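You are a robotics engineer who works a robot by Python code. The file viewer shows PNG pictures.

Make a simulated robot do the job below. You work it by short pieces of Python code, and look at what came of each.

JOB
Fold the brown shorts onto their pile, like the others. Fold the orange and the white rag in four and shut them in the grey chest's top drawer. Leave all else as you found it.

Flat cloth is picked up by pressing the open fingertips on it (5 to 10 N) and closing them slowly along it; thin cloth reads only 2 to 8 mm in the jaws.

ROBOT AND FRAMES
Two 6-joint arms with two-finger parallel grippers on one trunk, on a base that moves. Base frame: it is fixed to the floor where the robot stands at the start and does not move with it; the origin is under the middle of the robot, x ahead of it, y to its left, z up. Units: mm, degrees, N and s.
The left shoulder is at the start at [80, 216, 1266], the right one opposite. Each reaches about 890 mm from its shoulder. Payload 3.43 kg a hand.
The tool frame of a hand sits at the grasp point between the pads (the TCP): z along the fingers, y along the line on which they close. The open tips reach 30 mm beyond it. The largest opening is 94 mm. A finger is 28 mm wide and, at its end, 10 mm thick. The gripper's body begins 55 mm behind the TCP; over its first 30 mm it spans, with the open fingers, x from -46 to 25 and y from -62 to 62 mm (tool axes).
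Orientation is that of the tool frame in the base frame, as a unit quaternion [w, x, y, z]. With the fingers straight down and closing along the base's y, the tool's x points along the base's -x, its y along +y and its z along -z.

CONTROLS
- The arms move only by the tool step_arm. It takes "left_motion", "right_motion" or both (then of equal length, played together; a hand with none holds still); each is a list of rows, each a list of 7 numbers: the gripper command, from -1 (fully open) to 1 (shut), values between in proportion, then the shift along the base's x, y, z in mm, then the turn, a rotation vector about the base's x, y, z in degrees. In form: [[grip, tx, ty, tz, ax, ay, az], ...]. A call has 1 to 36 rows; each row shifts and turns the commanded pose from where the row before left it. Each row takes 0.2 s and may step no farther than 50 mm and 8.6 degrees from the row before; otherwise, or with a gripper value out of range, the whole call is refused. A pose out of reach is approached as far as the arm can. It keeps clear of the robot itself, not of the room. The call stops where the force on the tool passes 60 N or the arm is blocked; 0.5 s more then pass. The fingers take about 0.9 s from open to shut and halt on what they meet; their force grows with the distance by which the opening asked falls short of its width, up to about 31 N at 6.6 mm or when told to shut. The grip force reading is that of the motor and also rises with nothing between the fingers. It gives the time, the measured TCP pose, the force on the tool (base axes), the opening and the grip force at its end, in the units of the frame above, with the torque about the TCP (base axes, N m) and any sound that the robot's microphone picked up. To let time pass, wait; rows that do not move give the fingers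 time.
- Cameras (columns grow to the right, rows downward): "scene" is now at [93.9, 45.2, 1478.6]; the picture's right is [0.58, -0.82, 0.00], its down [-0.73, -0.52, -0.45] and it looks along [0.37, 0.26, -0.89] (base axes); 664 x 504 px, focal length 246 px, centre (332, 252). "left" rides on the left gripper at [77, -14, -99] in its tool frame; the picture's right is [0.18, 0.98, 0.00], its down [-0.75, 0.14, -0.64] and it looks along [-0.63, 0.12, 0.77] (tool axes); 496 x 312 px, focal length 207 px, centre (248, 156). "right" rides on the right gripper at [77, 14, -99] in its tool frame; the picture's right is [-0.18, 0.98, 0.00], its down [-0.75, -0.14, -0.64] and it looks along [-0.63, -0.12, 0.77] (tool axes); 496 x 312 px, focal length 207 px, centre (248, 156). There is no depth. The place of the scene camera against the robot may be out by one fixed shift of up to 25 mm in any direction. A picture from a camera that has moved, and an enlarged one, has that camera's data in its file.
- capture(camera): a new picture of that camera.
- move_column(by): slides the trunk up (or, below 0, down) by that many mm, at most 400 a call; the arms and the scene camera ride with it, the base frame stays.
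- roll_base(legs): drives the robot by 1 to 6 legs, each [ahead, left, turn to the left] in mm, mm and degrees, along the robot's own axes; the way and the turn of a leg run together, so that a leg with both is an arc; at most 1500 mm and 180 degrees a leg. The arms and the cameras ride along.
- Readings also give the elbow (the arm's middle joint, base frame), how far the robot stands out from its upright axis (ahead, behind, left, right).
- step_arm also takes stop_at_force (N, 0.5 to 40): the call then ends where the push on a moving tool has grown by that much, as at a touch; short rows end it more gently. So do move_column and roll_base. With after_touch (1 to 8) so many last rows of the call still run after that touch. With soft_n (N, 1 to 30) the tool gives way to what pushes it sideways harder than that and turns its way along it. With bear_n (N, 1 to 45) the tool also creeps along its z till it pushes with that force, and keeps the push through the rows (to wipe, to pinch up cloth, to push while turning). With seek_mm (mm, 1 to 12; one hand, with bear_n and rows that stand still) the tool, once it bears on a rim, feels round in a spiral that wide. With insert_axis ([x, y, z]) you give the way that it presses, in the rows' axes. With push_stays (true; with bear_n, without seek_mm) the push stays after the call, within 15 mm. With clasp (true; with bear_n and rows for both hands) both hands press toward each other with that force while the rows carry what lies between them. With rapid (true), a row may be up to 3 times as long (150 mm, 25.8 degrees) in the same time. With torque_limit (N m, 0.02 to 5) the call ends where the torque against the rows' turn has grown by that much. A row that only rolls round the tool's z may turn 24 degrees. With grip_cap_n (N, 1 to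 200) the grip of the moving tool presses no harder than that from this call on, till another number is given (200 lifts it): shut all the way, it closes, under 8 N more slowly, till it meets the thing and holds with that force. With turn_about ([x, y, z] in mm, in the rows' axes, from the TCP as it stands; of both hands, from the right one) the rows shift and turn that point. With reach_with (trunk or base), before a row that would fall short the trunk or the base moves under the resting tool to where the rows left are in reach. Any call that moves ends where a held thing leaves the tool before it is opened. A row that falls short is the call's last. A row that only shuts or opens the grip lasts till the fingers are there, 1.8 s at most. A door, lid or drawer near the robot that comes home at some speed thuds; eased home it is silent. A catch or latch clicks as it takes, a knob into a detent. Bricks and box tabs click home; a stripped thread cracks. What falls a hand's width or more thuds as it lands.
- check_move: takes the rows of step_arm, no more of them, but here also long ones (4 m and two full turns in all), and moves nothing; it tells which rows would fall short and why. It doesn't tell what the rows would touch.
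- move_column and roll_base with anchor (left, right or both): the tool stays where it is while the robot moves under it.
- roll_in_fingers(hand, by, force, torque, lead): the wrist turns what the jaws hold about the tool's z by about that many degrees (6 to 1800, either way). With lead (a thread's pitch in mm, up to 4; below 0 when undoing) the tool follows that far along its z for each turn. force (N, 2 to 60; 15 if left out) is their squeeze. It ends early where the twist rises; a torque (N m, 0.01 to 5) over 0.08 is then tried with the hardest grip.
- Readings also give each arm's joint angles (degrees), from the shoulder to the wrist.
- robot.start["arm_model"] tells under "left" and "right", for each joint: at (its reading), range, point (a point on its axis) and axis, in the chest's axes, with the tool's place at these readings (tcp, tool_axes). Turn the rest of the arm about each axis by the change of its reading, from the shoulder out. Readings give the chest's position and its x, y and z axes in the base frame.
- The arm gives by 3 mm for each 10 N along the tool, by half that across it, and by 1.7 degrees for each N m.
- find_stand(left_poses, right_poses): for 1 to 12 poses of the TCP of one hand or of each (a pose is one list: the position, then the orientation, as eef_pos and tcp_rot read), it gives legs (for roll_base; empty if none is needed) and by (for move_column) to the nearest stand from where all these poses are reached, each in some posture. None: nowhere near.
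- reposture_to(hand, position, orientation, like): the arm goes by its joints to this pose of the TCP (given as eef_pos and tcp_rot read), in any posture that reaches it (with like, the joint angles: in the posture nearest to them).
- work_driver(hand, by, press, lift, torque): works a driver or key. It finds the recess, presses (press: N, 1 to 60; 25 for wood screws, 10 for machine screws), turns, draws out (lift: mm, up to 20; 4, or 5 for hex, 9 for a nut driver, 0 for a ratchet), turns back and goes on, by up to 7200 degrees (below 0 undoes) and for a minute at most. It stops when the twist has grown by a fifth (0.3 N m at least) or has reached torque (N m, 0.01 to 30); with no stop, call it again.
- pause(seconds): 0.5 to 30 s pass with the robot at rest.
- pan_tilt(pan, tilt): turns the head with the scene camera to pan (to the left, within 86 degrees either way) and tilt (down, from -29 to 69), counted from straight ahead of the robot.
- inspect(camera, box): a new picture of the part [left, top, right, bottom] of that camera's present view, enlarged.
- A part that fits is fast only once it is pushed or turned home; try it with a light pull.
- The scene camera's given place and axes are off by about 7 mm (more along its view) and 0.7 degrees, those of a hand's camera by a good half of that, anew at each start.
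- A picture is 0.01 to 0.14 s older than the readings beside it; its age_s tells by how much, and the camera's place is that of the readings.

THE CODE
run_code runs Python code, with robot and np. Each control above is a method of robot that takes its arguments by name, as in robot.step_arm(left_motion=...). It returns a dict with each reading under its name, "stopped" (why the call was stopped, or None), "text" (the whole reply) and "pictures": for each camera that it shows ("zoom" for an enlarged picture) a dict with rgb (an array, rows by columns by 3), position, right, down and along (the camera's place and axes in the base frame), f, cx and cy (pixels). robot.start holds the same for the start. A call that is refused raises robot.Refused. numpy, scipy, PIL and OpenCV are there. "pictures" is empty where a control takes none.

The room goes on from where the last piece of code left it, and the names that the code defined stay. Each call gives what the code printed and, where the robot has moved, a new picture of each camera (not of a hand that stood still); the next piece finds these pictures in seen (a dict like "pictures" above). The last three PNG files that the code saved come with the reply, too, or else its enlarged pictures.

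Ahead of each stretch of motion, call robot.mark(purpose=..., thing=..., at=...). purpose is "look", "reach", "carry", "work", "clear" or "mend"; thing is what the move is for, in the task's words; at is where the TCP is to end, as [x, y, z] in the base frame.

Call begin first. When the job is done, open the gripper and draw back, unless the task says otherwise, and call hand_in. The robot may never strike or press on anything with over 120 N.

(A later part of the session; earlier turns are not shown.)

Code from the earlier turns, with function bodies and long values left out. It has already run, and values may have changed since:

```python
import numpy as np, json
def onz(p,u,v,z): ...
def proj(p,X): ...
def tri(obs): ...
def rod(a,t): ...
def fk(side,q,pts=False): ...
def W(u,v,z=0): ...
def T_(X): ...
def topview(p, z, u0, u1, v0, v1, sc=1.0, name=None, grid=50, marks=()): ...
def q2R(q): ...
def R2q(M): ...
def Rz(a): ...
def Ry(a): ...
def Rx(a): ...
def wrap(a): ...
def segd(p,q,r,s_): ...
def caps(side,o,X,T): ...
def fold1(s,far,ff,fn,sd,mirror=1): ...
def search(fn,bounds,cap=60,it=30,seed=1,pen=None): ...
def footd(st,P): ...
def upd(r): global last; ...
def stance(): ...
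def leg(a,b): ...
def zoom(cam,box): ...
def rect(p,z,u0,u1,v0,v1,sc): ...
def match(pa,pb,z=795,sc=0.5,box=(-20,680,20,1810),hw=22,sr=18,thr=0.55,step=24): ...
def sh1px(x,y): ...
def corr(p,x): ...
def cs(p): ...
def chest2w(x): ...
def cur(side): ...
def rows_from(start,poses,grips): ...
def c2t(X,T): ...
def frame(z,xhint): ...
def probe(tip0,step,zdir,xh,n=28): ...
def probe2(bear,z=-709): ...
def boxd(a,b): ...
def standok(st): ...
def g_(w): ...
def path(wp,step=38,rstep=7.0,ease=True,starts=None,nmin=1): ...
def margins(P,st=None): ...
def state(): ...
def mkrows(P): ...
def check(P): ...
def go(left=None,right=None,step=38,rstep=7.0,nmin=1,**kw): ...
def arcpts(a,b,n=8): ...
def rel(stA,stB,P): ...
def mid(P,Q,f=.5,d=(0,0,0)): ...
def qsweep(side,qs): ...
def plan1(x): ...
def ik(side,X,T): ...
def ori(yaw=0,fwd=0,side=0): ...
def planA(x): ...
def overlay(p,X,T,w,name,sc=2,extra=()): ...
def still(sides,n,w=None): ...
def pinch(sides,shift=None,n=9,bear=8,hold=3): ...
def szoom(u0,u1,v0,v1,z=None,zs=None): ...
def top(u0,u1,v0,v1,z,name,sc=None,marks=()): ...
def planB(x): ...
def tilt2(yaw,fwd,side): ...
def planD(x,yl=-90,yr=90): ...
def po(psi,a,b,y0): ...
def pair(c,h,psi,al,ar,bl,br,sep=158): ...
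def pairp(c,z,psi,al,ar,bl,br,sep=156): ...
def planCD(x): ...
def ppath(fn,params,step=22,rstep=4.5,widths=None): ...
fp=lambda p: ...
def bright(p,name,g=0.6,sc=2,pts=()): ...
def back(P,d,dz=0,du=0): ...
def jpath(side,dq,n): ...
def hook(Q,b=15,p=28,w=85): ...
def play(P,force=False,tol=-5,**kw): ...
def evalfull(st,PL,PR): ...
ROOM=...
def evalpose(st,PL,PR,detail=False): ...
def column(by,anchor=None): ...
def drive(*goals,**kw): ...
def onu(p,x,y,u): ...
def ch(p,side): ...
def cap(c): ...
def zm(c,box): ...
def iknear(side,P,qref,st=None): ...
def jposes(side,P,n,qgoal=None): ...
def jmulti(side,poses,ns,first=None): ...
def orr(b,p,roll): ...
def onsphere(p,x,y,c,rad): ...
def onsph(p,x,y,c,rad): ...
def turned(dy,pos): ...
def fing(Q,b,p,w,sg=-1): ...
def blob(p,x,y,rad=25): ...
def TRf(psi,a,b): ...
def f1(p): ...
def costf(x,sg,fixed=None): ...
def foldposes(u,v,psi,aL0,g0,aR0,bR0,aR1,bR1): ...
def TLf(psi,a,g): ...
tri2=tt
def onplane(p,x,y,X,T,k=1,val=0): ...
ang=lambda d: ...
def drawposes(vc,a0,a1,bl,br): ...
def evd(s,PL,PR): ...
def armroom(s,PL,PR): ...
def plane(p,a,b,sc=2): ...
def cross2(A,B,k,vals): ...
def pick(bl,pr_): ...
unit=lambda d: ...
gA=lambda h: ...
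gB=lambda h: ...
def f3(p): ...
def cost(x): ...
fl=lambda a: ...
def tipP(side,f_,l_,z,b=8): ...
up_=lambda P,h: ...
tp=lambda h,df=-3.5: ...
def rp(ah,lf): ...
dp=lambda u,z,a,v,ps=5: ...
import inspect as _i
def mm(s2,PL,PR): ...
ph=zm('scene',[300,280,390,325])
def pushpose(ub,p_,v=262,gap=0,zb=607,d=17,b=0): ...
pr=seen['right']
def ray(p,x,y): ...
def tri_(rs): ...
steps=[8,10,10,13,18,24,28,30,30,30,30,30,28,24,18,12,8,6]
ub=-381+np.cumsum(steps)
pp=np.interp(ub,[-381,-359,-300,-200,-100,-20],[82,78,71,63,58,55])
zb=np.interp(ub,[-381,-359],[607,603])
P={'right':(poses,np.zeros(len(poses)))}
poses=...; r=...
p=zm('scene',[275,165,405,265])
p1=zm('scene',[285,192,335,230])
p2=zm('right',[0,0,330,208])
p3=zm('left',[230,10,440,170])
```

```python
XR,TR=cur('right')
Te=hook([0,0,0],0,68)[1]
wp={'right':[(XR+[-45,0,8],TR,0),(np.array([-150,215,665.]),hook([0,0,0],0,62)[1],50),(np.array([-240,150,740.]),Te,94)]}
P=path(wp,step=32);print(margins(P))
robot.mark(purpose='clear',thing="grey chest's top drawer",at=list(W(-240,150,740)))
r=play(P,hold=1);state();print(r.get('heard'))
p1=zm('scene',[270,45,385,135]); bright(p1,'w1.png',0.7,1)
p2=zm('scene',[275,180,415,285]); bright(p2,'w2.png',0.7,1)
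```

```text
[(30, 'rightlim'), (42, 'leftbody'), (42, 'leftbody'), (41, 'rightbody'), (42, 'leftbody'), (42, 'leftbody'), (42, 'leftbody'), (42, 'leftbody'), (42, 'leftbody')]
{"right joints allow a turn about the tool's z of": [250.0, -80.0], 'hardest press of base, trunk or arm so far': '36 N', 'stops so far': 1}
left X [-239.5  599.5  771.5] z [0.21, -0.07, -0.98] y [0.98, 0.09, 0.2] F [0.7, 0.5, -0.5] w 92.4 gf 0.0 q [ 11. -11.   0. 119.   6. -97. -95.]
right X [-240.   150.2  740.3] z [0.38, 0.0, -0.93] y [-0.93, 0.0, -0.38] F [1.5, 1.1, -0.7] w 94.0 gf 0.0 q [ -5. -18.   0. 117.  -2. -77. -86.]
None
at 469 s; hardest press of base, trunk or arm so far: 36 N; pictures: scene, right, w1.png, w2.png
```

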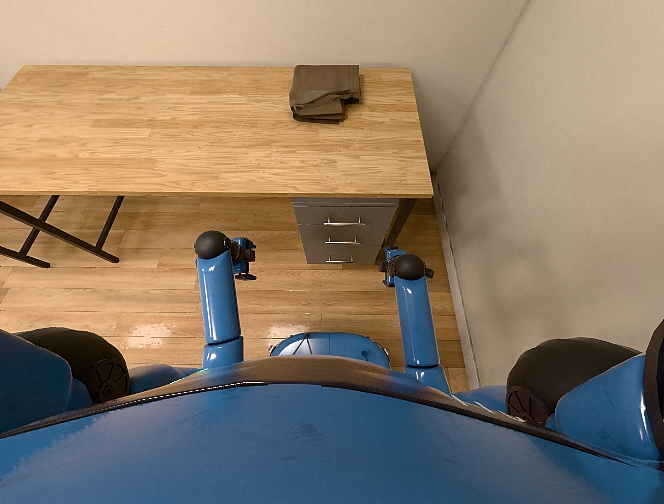

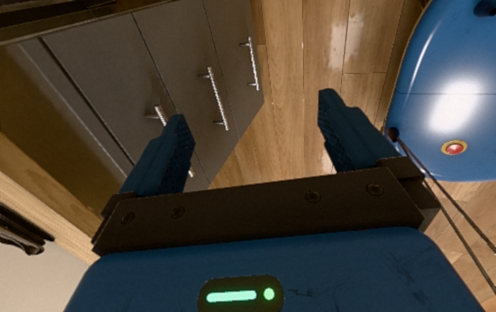

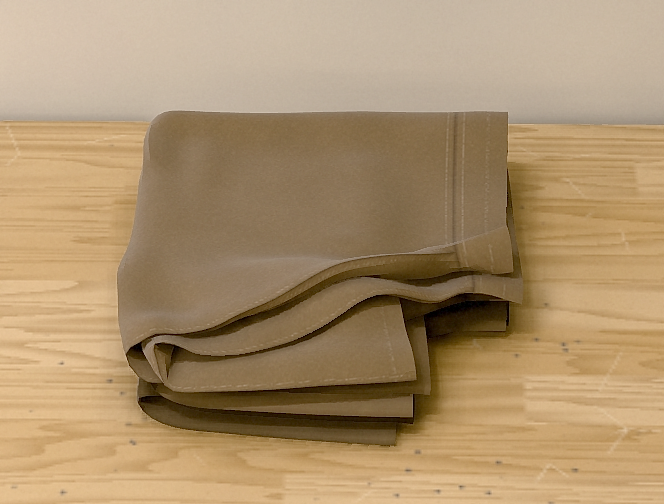

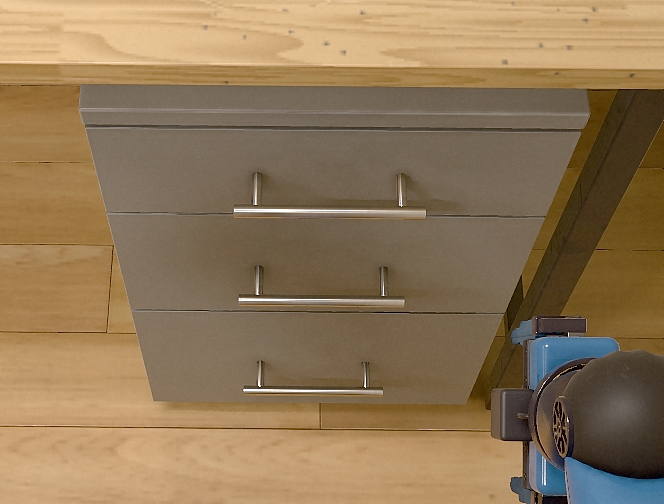

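Request:
hand_in()

```text
Handed in.
```

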